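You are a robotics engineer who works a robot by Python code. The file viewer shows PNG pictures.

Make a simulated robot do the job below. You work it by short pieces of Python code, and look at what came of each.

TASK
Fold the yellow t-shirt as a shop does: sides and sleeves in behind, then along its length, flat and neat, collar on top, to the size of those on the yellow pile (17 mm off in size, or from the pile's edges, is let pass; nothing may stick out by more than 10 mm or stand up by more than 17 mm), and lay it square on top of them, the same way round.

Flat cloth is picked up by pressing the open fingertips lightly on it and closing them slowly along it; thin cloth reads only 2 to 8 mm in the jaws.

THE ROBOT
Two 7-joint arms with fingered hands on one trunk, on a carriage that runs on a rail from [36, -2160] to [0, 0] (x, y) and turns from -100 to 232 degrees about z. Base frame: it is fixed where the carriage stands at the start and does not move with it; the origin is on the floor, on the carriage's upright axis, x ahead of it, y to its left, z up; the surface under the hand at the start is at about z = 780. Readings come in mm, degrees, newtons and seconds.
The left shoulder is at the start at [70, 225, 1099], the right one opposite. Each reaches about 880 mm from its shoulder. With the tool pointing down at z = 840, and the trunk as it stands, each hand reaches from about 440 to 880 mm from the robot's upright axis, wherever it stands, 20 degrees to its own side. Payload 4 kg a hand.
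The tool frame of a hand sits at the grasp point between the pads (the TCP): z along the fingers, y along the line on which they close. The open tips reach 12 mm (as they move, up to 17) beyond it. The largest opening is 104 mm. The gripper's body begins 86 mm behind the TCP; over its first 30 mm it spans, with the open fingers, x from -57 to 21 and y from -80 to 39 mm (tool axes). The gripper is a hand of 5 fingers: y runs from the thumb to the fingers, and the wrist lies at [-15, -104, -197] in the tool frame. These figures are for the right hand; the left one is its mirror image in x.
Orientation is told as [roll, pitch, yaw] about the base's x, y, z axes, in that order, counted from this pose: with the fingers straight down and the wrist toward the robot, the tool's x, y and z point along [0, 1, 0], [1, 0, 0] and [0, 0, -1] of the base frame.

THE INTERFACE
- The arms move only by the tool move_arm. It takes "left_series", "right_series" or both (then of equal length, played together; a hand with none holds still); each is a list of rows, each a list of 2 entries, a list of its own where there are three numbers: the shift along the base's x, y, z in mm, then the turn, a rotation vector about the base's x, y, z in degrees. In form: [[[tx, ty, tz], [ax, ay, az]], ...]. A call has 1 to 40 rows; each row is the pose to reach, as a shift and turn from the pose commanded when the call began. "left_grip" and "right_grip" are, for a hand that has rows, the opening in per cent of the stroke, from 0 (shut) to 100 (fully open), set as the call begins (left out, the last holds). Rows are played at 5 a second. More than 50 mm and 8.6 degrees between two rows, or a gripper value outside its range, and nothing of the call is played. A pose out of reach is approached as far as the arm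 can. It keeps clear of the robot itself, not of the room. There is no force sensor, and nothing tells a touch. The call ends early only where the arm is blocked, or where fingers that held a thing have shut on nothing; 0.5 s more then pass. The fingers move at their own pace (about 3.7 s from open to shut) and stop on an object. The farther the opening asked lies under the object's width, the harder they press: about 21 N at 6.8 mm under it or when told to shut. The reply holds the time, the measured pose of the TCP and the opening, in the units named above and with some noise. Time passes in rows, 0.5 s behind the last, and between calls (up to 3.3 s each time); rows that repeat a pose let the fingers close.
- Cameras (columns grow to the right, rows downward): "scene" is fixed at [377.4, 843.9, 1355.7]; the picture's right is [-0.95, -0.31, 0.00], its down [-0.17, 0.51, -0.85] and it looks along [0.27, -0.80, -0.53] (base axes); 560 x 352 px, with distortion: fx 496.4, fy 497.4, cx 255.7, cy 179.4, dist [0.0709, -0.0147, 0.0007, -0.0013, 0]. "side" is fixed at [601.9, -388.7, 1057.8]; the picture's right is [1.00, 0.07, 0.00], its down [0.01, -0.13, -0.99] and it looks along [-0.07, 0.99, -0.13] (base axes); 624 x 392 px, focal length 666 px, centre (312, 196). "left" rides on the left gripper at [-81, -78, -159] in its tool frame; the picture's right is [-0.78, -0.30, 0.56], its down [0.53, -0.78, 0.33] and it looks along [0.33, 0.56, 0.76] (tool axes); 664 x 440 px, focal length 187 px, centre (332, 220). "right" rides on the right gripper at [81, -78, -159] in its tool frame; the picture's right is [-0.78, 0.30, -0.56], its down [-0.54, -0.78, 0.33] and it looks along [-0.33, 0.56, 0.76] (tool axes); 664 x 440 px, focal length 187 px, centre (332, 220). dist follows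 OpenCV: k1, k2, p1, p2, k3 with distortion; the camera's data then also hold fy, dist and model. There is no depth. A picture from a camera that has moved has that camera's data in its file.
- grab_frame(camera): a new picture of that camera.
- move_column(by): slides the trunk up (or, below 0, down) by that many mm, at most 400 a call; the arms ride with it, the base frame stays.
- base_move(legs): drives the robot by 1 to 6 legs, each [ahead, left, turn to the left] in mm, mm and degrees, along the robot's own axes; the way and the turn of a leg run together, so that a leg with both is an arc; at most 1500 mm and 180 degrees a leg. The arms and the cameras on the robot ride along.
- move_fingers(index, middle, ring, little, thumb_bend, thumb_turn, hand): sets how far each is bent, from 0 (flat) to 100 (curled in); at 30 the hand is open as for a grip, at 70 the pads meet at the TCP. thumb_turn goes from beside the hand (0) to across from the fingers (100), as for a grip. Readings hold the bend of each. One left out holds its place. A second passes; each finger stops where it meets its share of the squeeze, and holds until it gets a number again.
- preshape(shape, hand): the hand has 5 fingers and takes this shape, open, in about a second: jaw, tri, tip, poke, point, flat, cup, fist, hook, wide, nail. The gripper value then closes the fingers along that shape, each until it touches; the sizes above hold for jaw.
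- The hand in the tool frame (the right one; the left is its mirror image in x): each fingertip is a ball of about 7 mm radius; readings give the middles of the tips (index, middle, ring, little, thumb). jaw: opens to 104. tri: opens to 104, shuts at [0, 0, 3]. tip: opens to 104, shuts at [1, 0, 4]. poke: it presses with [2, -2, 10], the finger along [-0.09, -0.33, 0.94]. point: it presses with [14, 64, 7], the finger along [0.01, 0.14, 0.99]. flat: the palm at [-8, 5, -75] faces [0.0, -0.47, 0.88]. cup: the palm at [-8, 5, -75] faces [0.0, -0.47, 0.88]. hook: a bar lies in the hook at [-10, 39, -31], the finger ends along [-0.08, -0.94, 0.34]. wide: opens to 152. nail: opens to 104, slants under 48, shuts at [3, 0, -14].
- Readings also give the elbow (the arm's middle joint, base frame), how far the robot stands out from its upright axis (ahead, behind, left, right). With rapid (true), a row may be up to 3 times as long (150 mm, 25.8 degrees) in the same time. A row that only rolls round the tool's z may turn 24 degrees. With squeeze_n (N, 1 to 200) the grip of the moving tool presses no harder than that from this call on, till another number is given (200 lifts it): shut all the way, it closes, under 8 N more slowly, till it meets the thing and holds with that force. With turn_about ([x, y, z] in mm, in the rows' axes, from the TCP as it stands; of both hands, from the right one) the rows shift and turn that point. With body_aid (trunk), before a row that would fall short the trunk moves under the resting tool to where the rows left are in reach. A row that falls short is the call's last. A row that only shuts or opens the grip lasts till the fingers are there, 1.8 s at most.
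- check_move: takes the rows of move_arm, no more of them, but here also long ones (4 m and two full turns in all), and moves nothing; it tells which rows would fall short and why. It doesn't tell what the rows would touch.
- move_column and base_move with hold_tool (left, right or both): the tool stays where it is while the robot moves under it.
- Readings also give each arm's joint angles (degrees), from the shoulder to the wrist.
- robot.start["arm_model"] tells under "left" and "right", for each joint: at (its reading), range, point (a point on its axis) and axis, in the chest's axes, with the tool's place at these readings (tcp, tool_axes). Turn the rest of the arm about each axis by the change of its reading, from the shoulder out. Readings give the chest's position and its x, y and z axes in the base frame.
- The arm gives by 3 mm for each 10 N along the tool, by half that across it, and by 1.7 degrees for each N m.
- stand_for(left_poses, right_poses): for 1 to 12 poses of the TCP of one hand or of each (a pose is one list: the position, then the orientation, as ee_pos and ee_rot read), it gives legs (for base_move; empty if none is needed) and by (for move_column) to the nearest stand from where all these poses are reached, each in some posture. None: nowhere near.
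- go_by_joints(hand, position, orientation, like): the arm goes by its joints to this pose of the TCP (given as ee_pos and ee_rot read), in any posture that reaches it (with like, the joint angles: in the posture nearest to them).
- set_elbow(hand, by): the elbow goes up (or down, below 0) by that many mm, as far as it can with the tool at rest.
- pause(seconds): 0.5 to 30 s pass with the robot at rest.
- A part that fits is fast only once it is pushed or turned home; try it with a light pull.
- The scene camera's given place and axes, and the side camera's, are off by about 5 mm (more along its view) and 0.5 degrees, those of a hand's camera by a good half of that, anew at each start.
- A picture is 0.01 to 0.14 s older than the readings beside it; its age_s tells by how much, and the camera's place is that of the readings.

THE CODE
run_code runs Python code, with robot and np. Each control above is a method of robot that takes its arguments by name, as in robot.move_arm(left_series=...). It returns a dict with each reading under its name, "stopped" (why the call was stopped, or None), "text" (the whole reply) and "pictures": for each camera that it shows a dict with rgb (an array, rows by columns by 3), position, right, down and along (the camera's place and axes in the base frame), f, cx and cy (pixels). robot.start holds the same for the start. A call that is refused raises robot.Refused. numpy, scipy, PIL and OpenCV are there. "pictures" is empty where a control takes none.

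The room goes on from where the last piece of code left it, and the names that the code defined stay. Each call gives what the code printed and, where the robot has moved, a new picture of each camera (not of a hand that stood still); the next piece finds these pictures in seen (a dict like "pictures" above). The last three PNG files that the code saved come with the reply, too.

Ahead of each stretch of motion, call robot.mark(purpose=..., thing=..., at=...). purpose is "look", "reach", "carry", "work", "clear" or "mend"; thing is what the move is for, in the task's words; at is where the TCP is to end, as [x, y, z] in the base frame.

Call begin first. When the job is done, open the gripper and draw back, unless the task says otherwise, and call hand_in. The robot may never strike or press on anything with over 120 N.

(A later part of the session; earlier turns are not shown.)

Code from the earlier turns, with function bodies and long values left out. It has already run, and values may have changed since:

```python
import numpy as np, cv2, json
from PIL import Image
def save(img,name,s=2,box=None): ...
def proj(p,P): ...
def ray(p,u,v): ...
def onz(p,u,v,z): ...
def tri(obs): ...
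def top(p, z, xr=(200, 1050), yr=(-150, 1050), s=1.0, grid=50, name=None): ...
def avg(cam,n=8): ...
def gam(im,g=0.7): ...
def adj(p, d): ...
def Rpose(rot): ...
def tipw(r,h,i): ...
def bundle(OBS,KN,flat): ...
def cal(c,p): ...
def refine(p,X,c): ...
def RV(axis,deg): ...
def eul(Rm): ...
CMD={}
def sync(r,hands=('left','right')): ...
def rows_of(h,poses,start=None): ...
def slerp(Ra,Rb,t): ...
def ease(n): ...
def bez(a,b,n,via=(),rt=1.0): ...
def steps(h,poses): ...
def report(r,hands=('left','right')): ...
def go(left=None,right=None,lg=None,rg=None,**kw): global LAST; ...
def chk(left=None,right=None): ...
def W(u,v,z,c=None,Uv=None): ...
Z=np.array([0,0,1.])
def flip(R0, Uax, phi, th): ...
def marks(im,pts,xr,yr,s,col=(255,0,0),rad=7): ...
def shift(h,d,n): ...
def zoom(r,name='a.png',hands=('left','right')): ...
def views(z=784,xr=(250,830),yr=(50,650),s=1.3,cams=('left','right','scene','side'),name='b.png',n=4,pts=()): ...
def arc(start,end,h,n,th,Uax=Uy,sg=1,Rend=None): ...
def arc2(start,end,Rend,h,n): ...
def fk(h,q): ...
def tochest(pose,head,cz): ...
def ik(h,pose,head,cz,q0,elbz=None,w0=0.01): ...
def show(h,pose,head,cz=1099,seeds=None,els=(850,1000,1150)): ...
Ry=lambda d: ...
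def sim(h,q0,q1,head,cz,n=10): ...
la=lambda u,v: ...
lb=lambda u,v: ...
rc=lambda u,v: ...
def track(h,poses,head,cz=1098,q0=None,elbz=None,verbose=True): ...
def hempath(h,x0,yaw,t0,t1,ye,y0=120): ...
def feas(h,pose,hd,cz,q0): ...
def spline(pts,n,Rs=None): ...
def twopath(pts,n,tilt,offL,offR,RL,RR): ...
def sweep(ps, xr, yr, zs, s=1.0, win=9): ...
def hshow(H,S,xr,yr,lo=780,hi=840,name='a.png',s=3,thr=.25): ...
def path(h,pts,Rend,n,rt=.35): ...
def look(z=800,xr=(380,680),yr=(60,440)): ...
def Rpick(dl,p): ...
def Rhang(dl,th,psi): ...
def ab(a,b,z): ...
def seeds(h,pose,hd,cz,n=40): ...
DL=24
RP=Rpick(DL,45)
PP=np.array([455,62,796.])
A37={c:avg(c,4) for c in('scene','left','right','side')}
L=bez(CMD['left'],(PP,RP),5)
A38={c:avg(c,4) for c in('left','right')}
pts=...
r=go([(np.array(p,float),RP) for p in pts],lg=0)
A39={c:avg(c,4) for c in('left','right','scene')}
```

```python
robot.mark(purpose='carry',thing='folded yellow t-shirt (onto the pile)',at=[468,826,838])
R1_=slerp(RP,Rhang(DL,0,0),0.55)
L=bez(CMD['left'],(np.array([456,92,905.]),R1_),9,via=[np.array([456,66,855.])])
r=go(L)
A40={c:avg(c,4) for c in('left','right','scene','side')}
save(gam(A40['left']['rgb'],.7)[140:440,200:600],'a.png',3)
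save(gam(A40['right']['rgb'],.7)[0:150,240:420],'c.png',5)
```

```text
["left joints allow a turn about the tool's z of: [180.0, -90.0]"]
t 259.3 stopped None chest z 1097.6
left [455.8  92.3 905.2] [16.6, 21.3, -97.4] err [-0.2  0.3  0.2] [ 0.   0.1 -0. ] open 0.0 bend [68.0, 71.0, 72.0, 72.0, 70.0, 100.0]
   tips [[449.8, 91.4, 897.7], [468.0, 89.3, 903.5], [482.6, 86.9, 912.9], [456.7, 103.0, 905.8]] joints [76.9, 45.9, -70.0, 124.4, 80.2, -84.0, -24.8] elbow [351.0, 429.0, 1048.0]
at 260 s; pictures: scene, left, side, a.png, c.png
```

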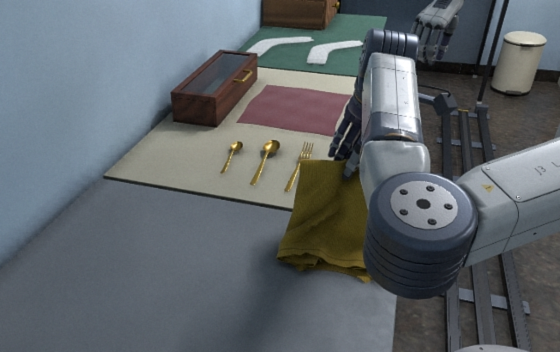

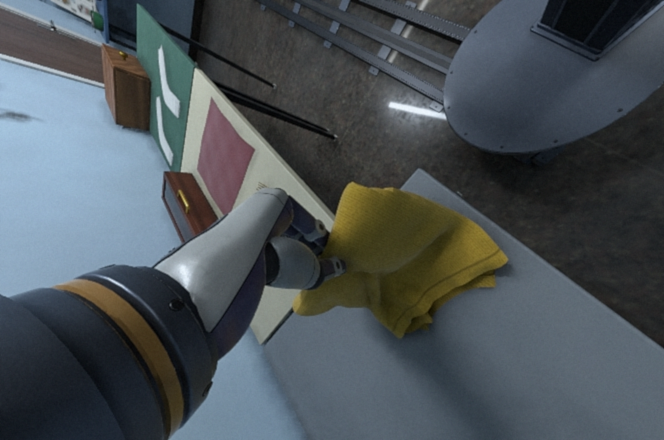

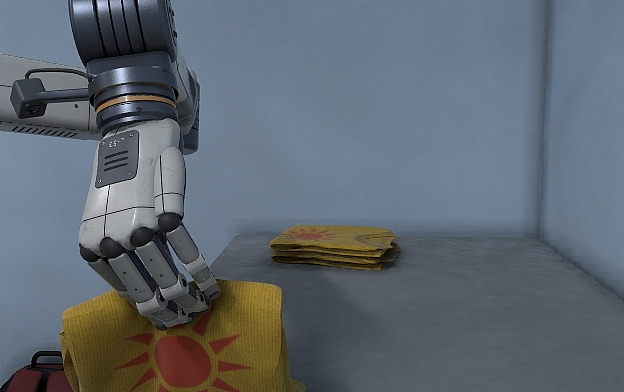

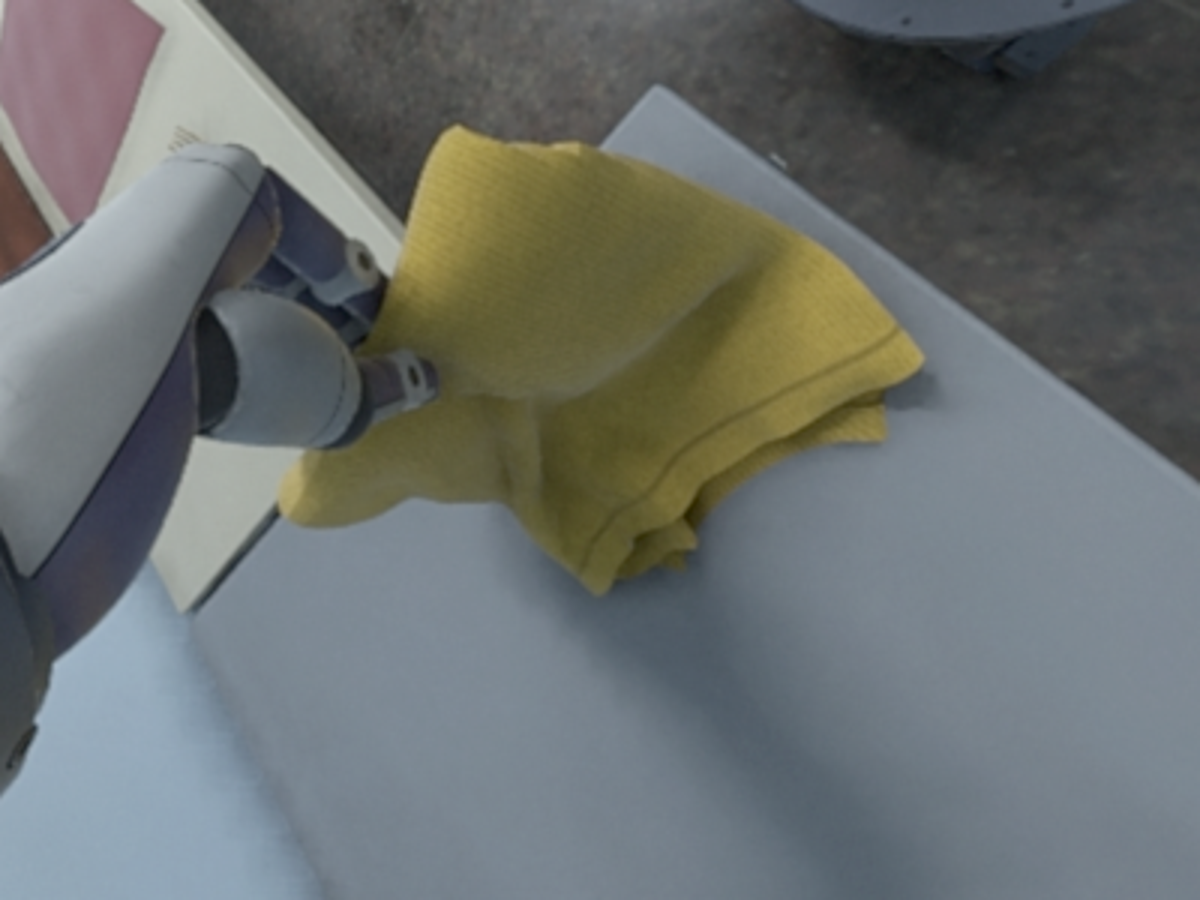

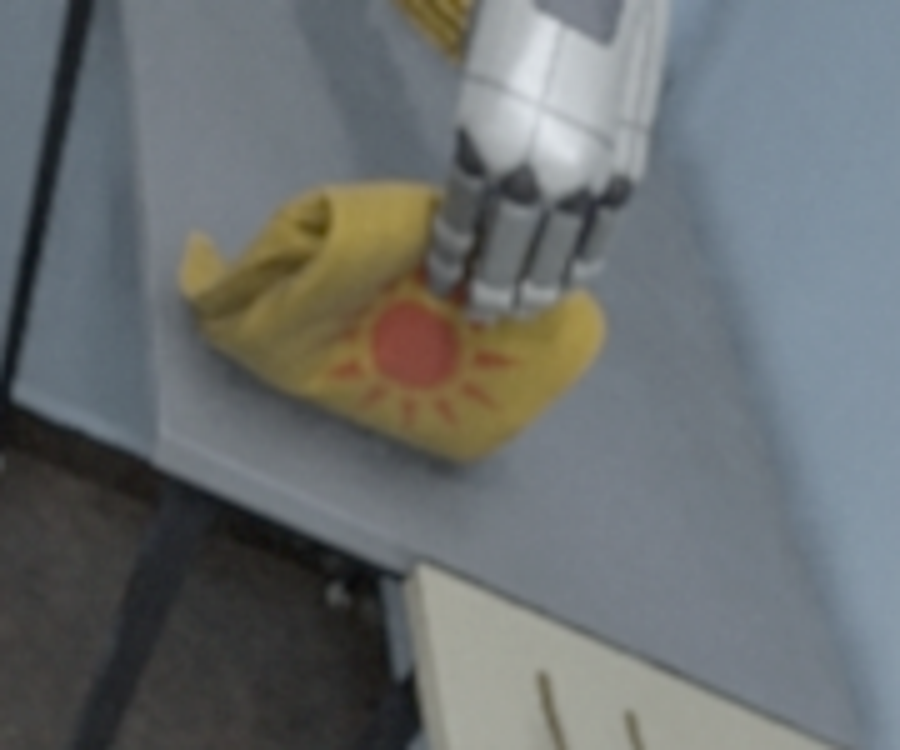

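```python
def carry(n,end,dl1,th1):
    pts=[CMD['left'][0],(458,125,970),(475,215,1020),(560,500,1040),end]
    ps,ts,s=spline(pts,n); out=[]
    R0=CMD['left'][1]; Rv=Rhang(DL,0,0)
    for p,t in zip(ps,ts):
        if t<s[1]*1.3: Rm=slerp(R0,Rv,t/(s[1]*1.3))
        else:
            u=(t-s[1]*1.3)/(1-s[1]*1.3); Rm=Rhang(DL+(dl1-DL)*u**2,th1*u**1.5,81.5*min(1,u/0.92))
        out.append((p,Rm))
    return out
for dl1,th1 in((28,30),(30,30),(32,25)):
    L=carry(14,ab(540,889,1035),dl1,th1)
    Dp=[(ab(540,889,1005),Rhang(dl1,th1+3,81.5)),(ab(480,889,945),Rhang(26,38,81.5)),(ab(410,889,885),Rhang(24,42,81.5)),(ab(343,889,838),Rhang(24,50,81.5))]
    print(dl1,th1); c_=chk(L+Dp)
o=track('left',L+Dp,-5)
```

```text
28 30
every row is in reach
left fingertips at the last pose, as now bent (base frame): [[478.0, 823.0, 836.0], [474.0, 841.0, 840.0], [465.0, 855.0, 845.0], [456.0, 865.0, 858.0], [467.0, 830.0, 828.0]]
30 30
every row is in reach
left fingertips at the last pose, as now bent (base frame): [[478.0, 823.0, 836.0], [474.0, 841.0, 840.0], [465.0, 855.0, 845.0], [456.0, 865.0, 858.0], [467.0, 830.0, 828.0]]
32 25
every row is in reach
left fingertips at the last pose, as now bent (base frame): [[478.0, 823.0, 836.0], [474.0, 841.0, 840.0], [465.0, 855.0, 845.0], [456.0, 865.0, 858.0], [467.0, 830.0, 828.0]]
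0 [456 105 937] hd -5 [ 76  53 -64 128  84 -79 -25] err 0.0 marg 16 3 el [ 325  461 1056]
1 [458 129 974] hd -5 [ 75  64 -58 130  91 -69 -29] err 0.0 marg 13 3 el [ 277  501 1065]
2 [ 466  171 1004] hd -5 [ 75  73 -54 129  97 -66 -31] err 0.0 marg 14 3 el [ 232  527 1079]
3 [ 478  229 1024] hd -5 [ 75  81 -52 126 101 -66 -34] err 0.0 marg 18 3 el [ 190  544 1092]
4 [ 494  292 1036] hd -5 [ 75  88 -52 121 103 -64 -37] err 0.0 marg 22 3 el [ 150  553 1102]
5 [ 514  358 1042] hd -5 [ 75  93 -53 115 104 -61 -40] err 0.0 marg 29 3 el [ 121  557 1110]
6 [ 535  425 1042] hd -5 [ 74  96 -55 107 104 -58 -41] err 0.0 marg 36 3 el [ 105  558 1114]
7 [ 557  492 1040] hd -5 [ 73  96 -56  99 102 -53 -42] err 0.0 marg 44 3 el [ 102  558 1115]
8 [ 580  557 1038] hd -5 [ 72  95 -57  90  99 -49 -41] err 0.0 marg 51 1 el [ 110  558 1112]
9 [ 601  619 1037] hd -5 [ 72  92 -58  81  96 -46 -40] err 0.0 marg 54 1 el [ 126  557 1107]
10 [ 621  675 1036] hd -5 [ 72  88 -57  71  91 -42 -39] err 0.0 marg 58 1 el [ 149  553 1099]
11 [ 639  725 1036] hd -5 [ 74  83 -57  60  86 -39 -39] err 0.0 marg 57 3 el [ 178  547 1092]
12 [ 654  767 1035] hd -5 [ 77  77 -55  46  88 -38 -48] err 0.0 marg 43 3 el [ 213  535 1087]
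13 [ 665  799 1035] hd -5 [ 83  68 -50  26  92 -40 -67] err 0.0 marg 24 3 el [ 258  514 1094]
14 [ 665  799 1005] hd -5 [ 73  70 -47  31 101 -34 -69] err 0.0 marg 28 3 el [ 243  521 1073]
15 [606 808 945] hd -5 [ 28  78 -18  40 144 -29 -93] err 0.0 marg 19 4 el [ 171  543 1039]
16 [537 819 885] hd -5 [  -7   70   23   43  149  -36 -105] err 0.0 marg 15 4 el [122 539 988]
17 [471 829 838] hd -5 [ -12   61   37   38  153  -47 -118] err 0.0 marg 10 4 el [ 98 521 943]
at 260 s; pictures: scene, side
```

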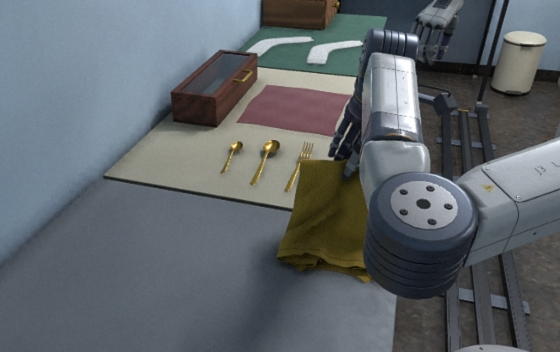

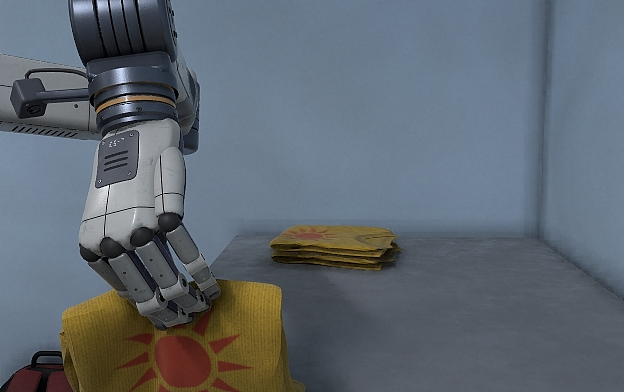

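```python
pts=[CMD['left'][0],(458,122,965),(470,195,1015),(492,300,1035)]
ps,ts,s=spline(pts,14); R0=CMD['left'][1]; Rv=Rhang(DL,0,0)
L=[]
for p,t in zip(ps,ts):
    L.append((p,slerp(R0,Rv,t/0.45) if t<0.45 else Rhang(DL,0,10*(t-.45)/.55)))
r=go(L)
robot.pause(seconds=0.5) if False else None
A41={c:avg(c,4) for c in('left','right','scene','side')}
save(gam(A41['side']['rgb'],.7)[100:392,80:440],'a.png',3.4)
save(gam(A41['left']['rgb'],.7)[140:400,230:530],'b.png',3.5)
```

```text
["left joints allow a turn about the tool's z of: [150.0, -120.0]"]
t 262.8 stopped None chest z 1097.6
left [ 491.7  300.  1035.2] [24.0, -0.1, -80.1] err [-0.3  0.   0.2] [-0.1 -0.  -0.1] open 0.0 bend [68.0, 71.0, 72.0, 72.0, 70.0, 100.0]
   tips [[487.7, 295.3, 1027.0], [504.4, 300.3, 1035.8], [517.2, 305.5, 1046.6], [491.8, 309.8, 1031.3]] joints [70.7, 85.4, -46.6, 115.9, 110.7, -70.5, -51.4] elbow [160.0, 551.0, 1097.0]
at 265 s; pictures: scene, left, side, a.png, b.png
```

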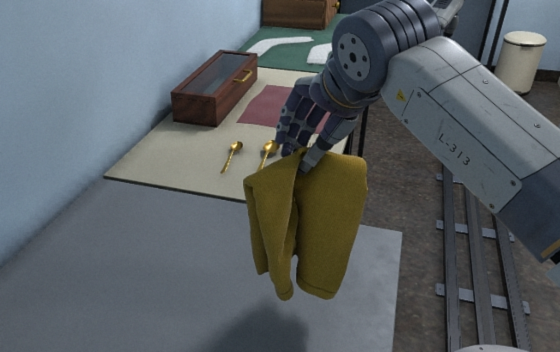

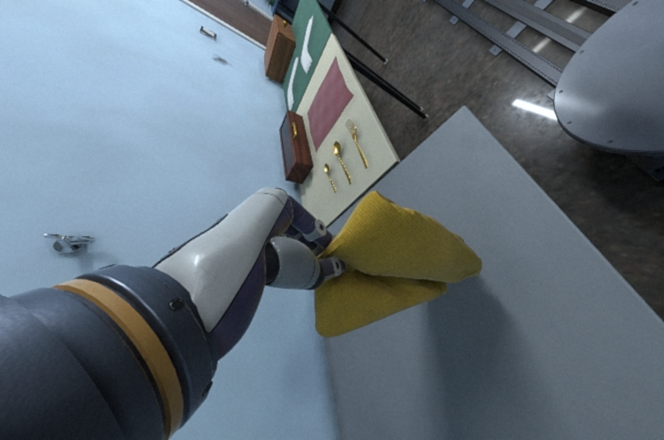

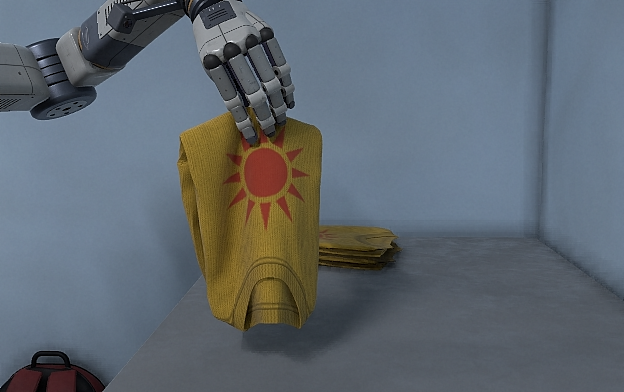

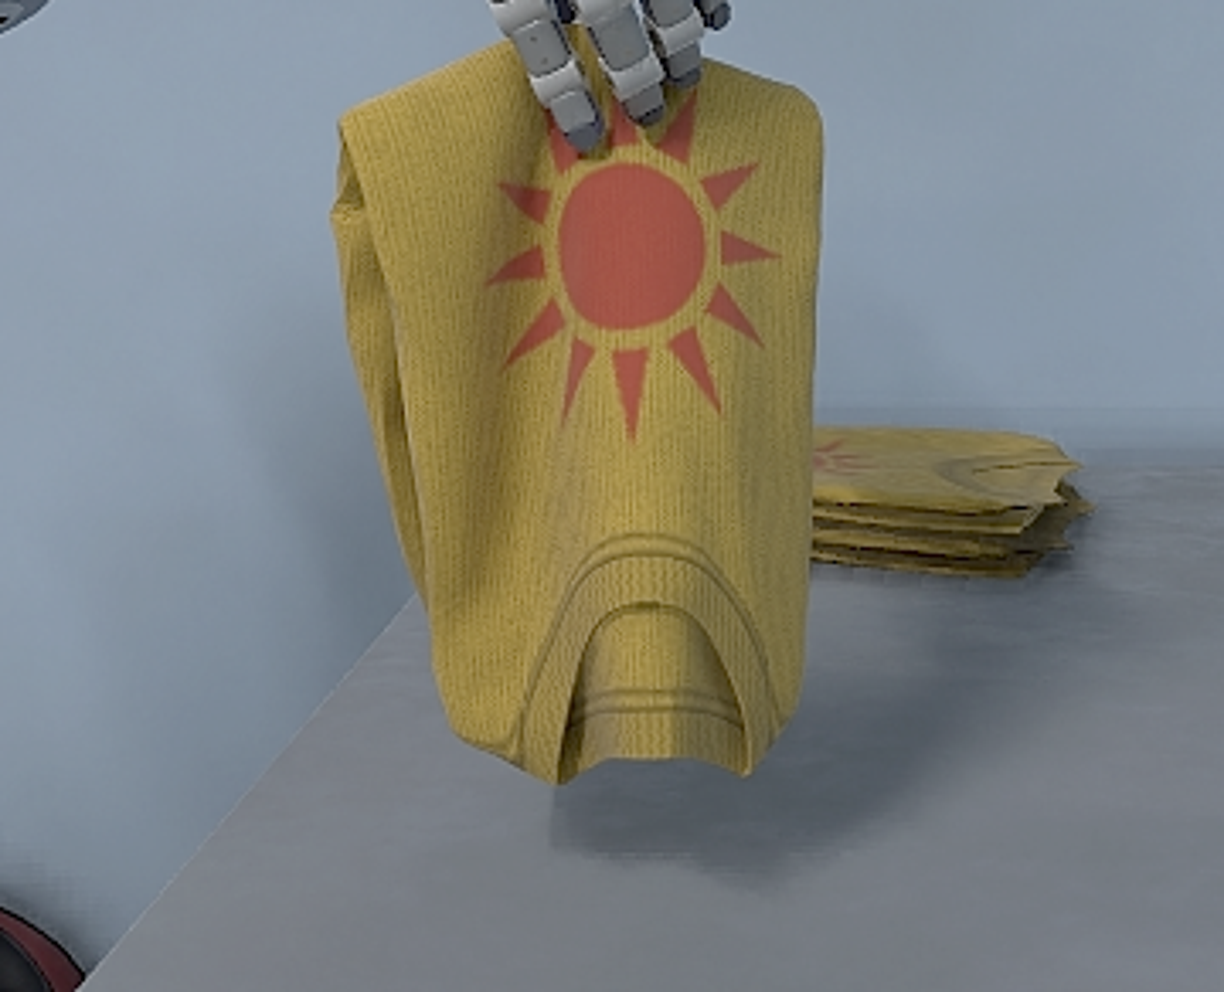

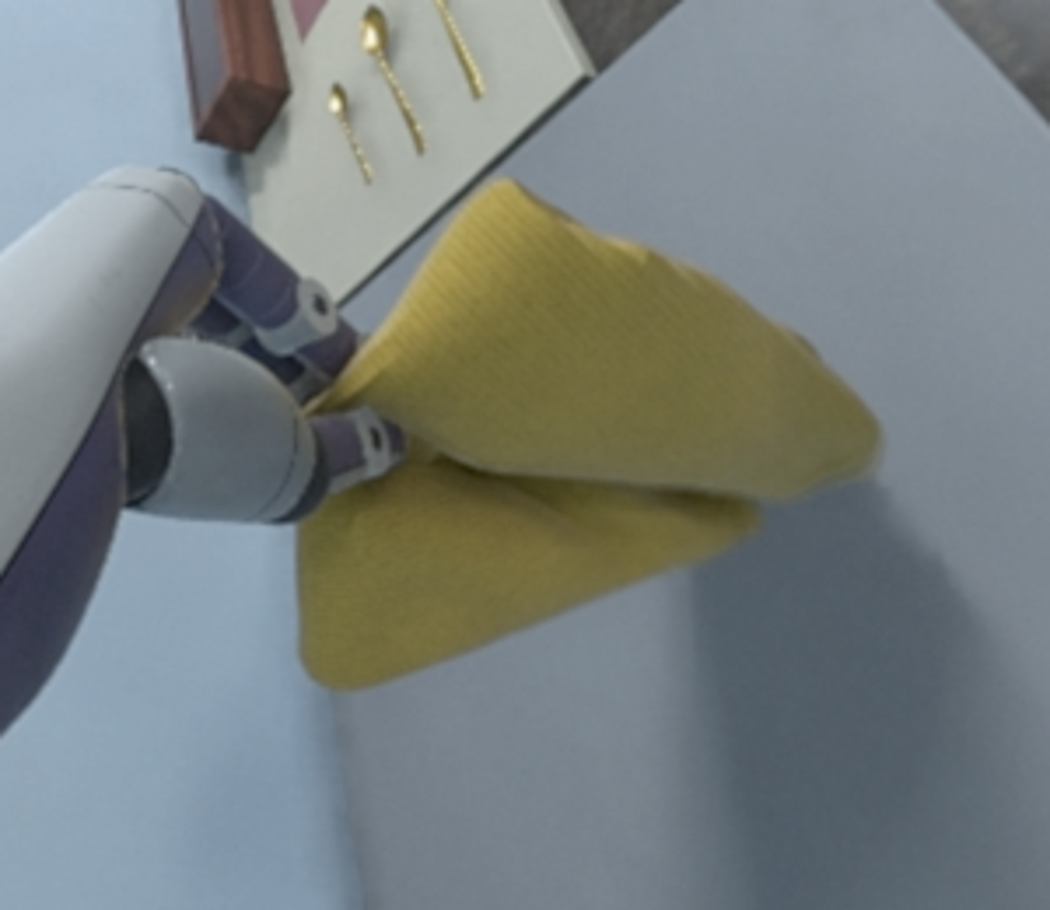

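```python
robot.mark(purpose='mend',thing='folded yellow t-shirt (let its sides fall open again)',at=[514,165,862])
pts=[CMD['left'][0],(493,294,988),(499,255,935),(507,205,888),(514,165,862)]
ps,ts,s=spline(pts,14)
L=[(p,Rhang(DL,-32*t,10)) for p,t in zip(ps,ts)]
c_=chk(L)
if 'every row is in reach' in c_['text']: r=go(L)
def look2(name='a.png'):
    A={c:avg(c,4) for c in('left','scene','side')}
    save(gam(A['left']['rgb'],.7)[140:440,200:600],'b.png',3)
    s1=gam(A['scene']['rgb'],.8)[130:352,170:400]; s2=gam(A['side']['rgb'],.8)[170:392,130:400]
    save(np.hstack([s1,s2]),name,3.2); return A
A42=look2()
```

```text
every row is in reach
left fingertips at the last pose, as now bent (base frame): [[509.0, 165.0, 853.0], [527.0, 165.0, 861.0], [540.0, 164.0, 872.0], [550.0, 155.0, 885.0], [514.0, 175.0, 864.0]]
["left joints allow a turn about the tool's z of: [180.0, -80.0]"]
t 268.9 stopped None chest z 1098.8
left [514.2 165.2 861.6] [23.9, 31.8, -80.2] err [ 0.2  0.2 -0.4] [-0.2  0.  -0.1] open 0.0 bend [68.0, 71.0, 72.0, 72.0, 70.0, 100.0]
   tips [[509.9, 165.1, 852.7], [526.9, 165.5, 861.1], [540.7, 164.6, 871.8], [514.2, 175.6, 863.3]] joints [70.4, 48.2, -71.0, 118.8, 62.9, -89.6, -22.9] elbow [336.0, 440.0, 1024.0]
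at 269 s; pictures: scene, left, side, b.png, a.png
```

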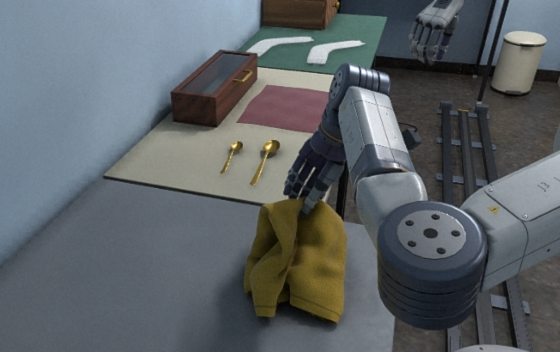

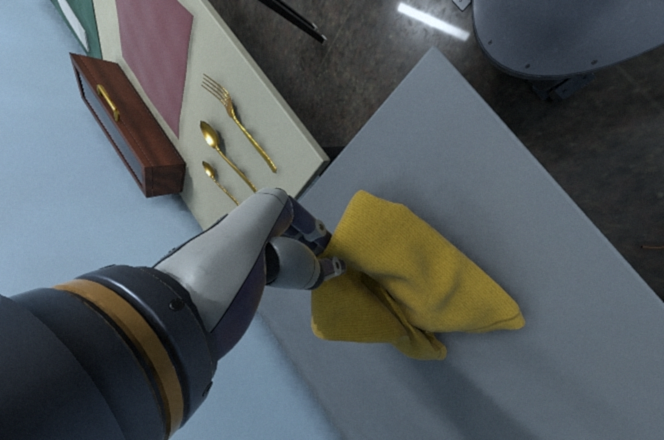

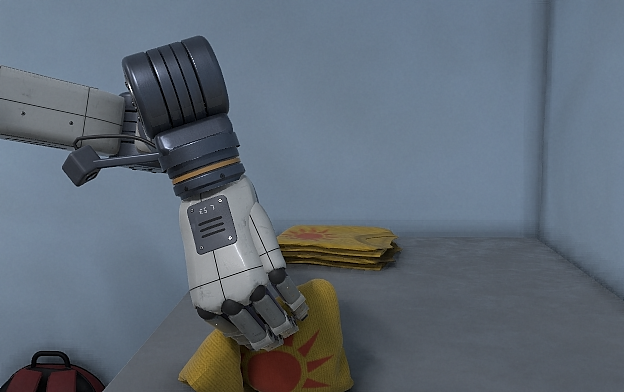

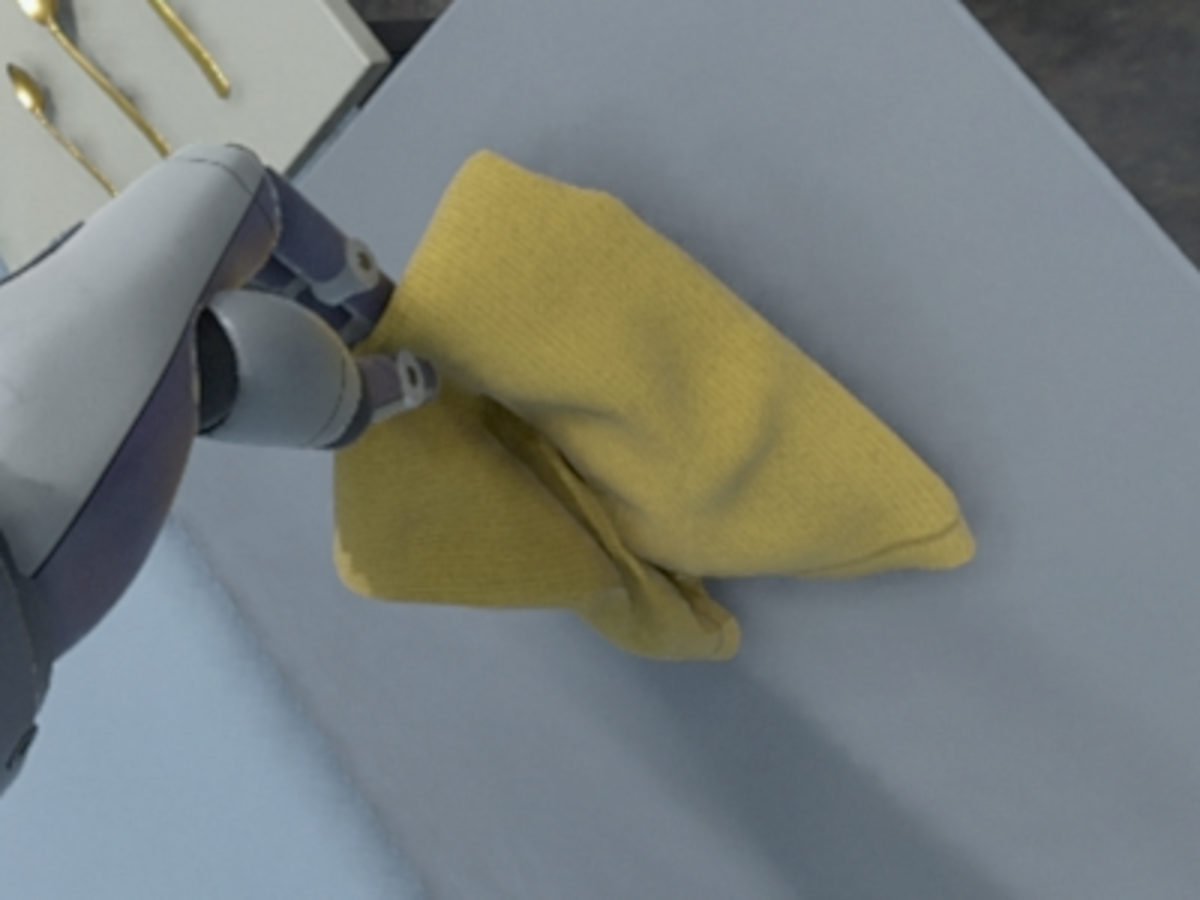

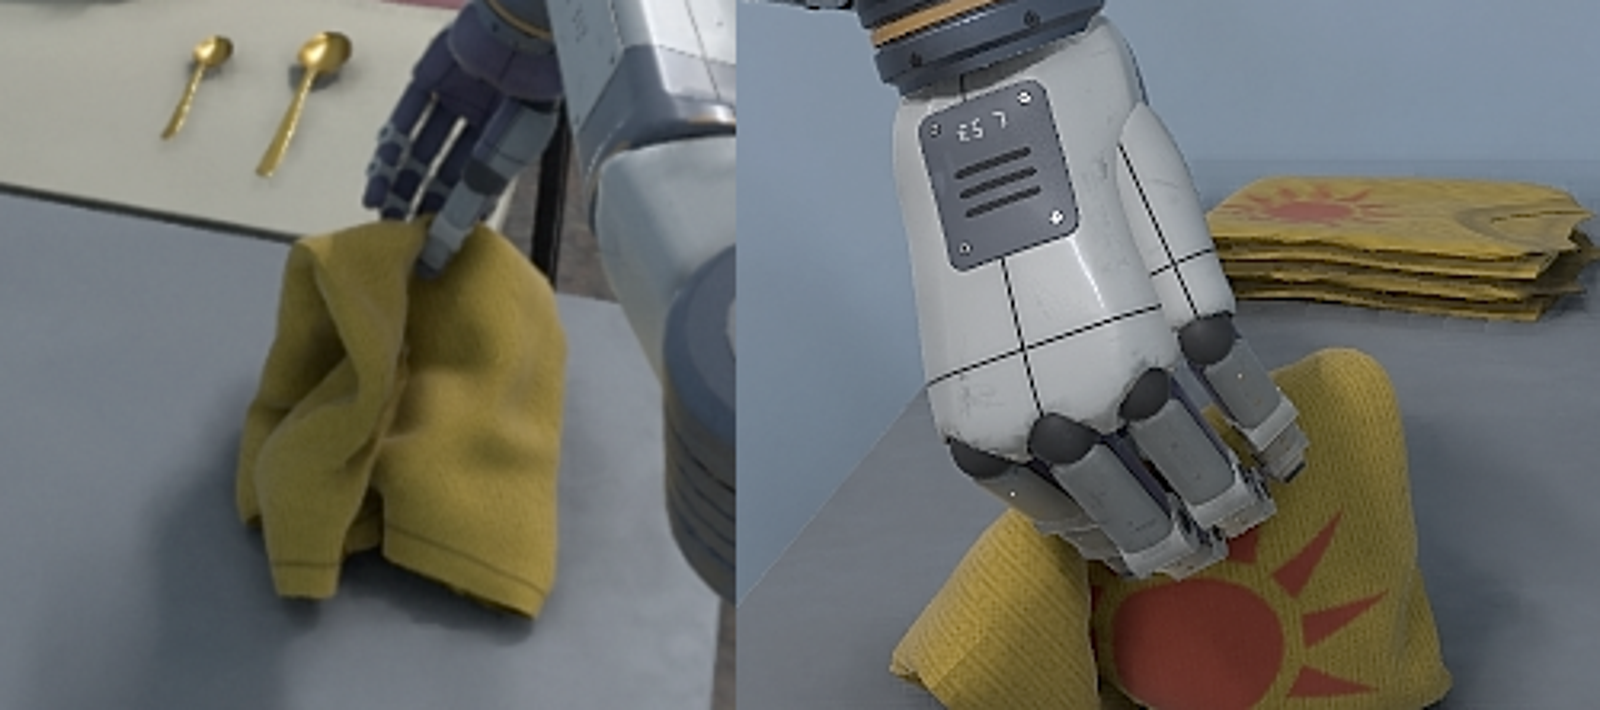

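```python
A43=views(795,(380,680),(80,420),2.2,cams=('left','scene'),n=8)
p=avg('scene',16)
save(gam(p['rgb'],.6)[180:340,225:365],'a.png',7)
p=avg('right',8)
save(gam(p['rgb'],.6)[0:130,260:400],'c.png',7)
```

```text
at 269 s; pictures: b.png, a.png, c.png
```

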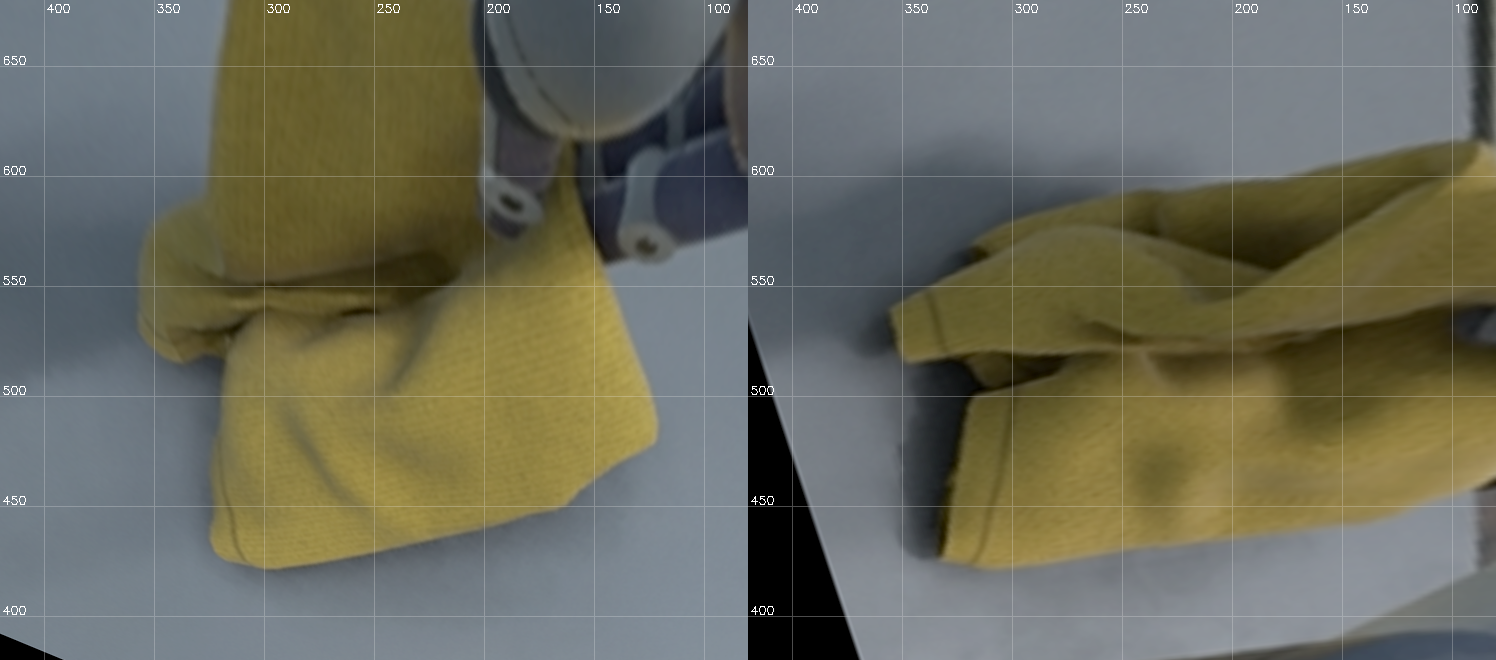

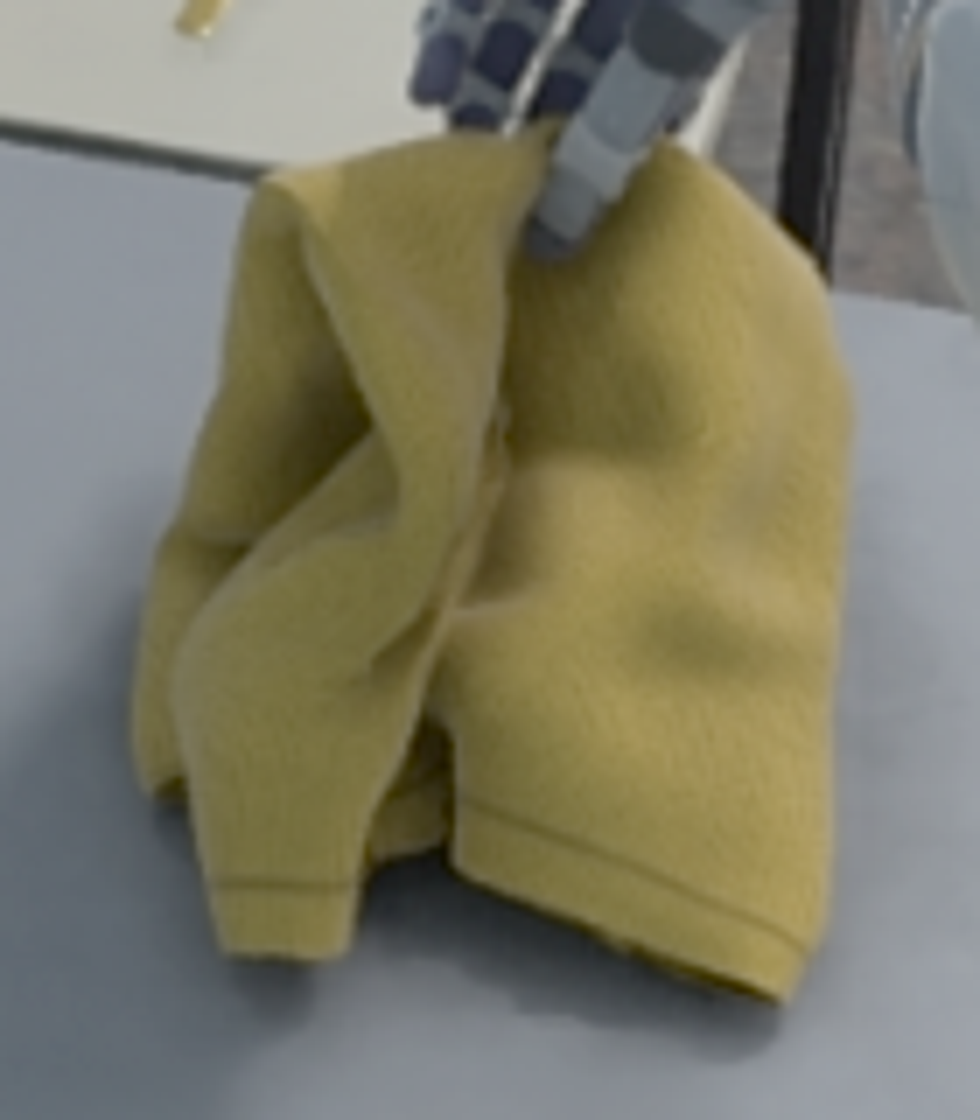

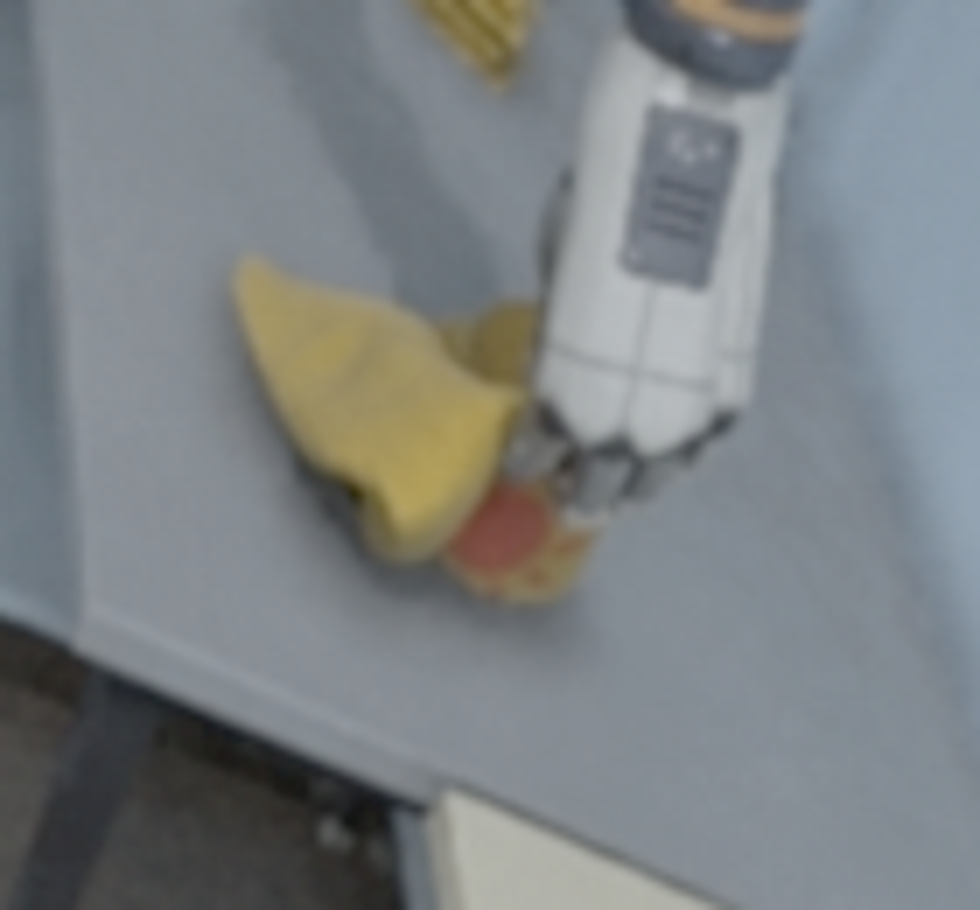

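```python
RP2=RV(Z,8)@Rpick(DL,45)
L=bez(CMD['left'],(np.array([520,128,810.]),RP2),8,via=[np.array([519,138,842.])])
c_=chk(L)
if 'every row is in reach' in c_['text']: r=go(L)
A44=look2()
Image.fromarray(np.hstack([gam(top(cal(c,A44[c]),797,(380,680),(60,400),2.2),.75) for c in('left','scene')])).save('c.png')
for hd in (10,18,25):
    print(hd); track('left',[CMD['left']]*3,list(np.linspace(-5,hd,3)))
    o=track('right',bez((RV(Z,hd+5)@CMD['right'][0],RV(Z,hd+5)@CMD['right'][1]),(np.array([585,280,800.]),Rpose([0,0,100])),5),hd,verbose=False); print('R',o[-1])
```

```text
every row is in reach
left fingertips at the last pose, as now bent (base frame): [[514.0, 131.0, 804.0], [532.0, 127.0, 805.0], [547.0, 121.0, 811.0], [558.0, 107.0, 817.0], [523.0, 137.0, 814.0]]
["left joints allow a turn about the tool's z of: [140.0, -90.0]"]
t 271.1 stopped None chest z 1098.8
left [520.2 127.8 809.4] [-0.2, 45.0, -106.0] err [ 0.2 -0.2 -0.6] [0.  0.1 0.1] open 0.0 bend [68.0, 71.0, 72.0, 72.0, 70.0, 100.0]
   tips [[513.6, 130.7, 802.6], [532.0, 126.4, 804.8], [547.8, 120.9, 809.9], [522.9, 137.3, 813.1]] joints [71.7, 31.1, -78.8, 98.1, 70.0, -100.1, -36.8] elbow [387.0, 354.0, 1008.0]
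10
0 [520 128 810] hd -5 [  72   32  -79   99   70 -100  -37] err 0.0 marg 14 5 el [ 388  354 1008]
1 [520 128 810] hd 2 [  73   21  -80   91   69 -100  -41] err 0.0 marg 15 5 el [ 367  344 1008]
2 [520 128 810] hd 10 [ 75  10 -82  83  68 -99 -46] err 0.0 marg 16 5 el [ 344  331 1011]
R (array([ 73.95835654, -14.20550842, -67.26120187,  28.8083898 ,
        89.5953232 , -65.83974422, -56.74589164]), np.float64(0.009223324393888038), array([ 400.15386508,  -55.05590806, 1015.63681352]))
18
0 [520 128 810] hd -5 [  72   32  -79   99   70 -100  -37] err 0.0 marg 14 5 el [ 388  354 1008]
1 [520 128 810] hd 6 [ 74  15 -81  87  69 -99 -43] err 0.0 marg 15 5 el [ 355  338 1009]
2 [520 128 810] hd 18 [ 76  -1 -83  73  68 -97 -51] err 0.0 marg 17 5 el [ 318  313 1015]
R (array([ 71.14280391,   2.72596595, -68.83238864,  49.12249958,
        87.93745158, -64.26276786, -45.06748357]), np.float64(0.004204108186480312), array([443.97979056, -89.74349871, 994.82163201]))
25
0 [520 128 810] hd -5 [  72   32  -79   99   70 -100  -37] err 0.0 marg 14 5 el [ 388  354 1008]
1 [520 128 810] hd 10 [ 75  10 -82  83  69 -99 -46] err 0.0 marg 16 5 el [ 344  331 1011]
2 [520 128 810] hd 25 [ 76 -11 -84  65  67 -96 -57] err 0.0 marg 12 1 el [ 295  293 1021]
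R (array([ 68.60093519,  14.96827505, -67.2041639 ,  61.1752395 ,
        85.75913899, -63.73382876, -38.35043736]), np.float64(0.0018202632948260554), array([ 471.82402092, -105.4817984 ,  983.67645921]))
at 271 s; pictures: scene, left, side, b.png, a.png, c.png
```

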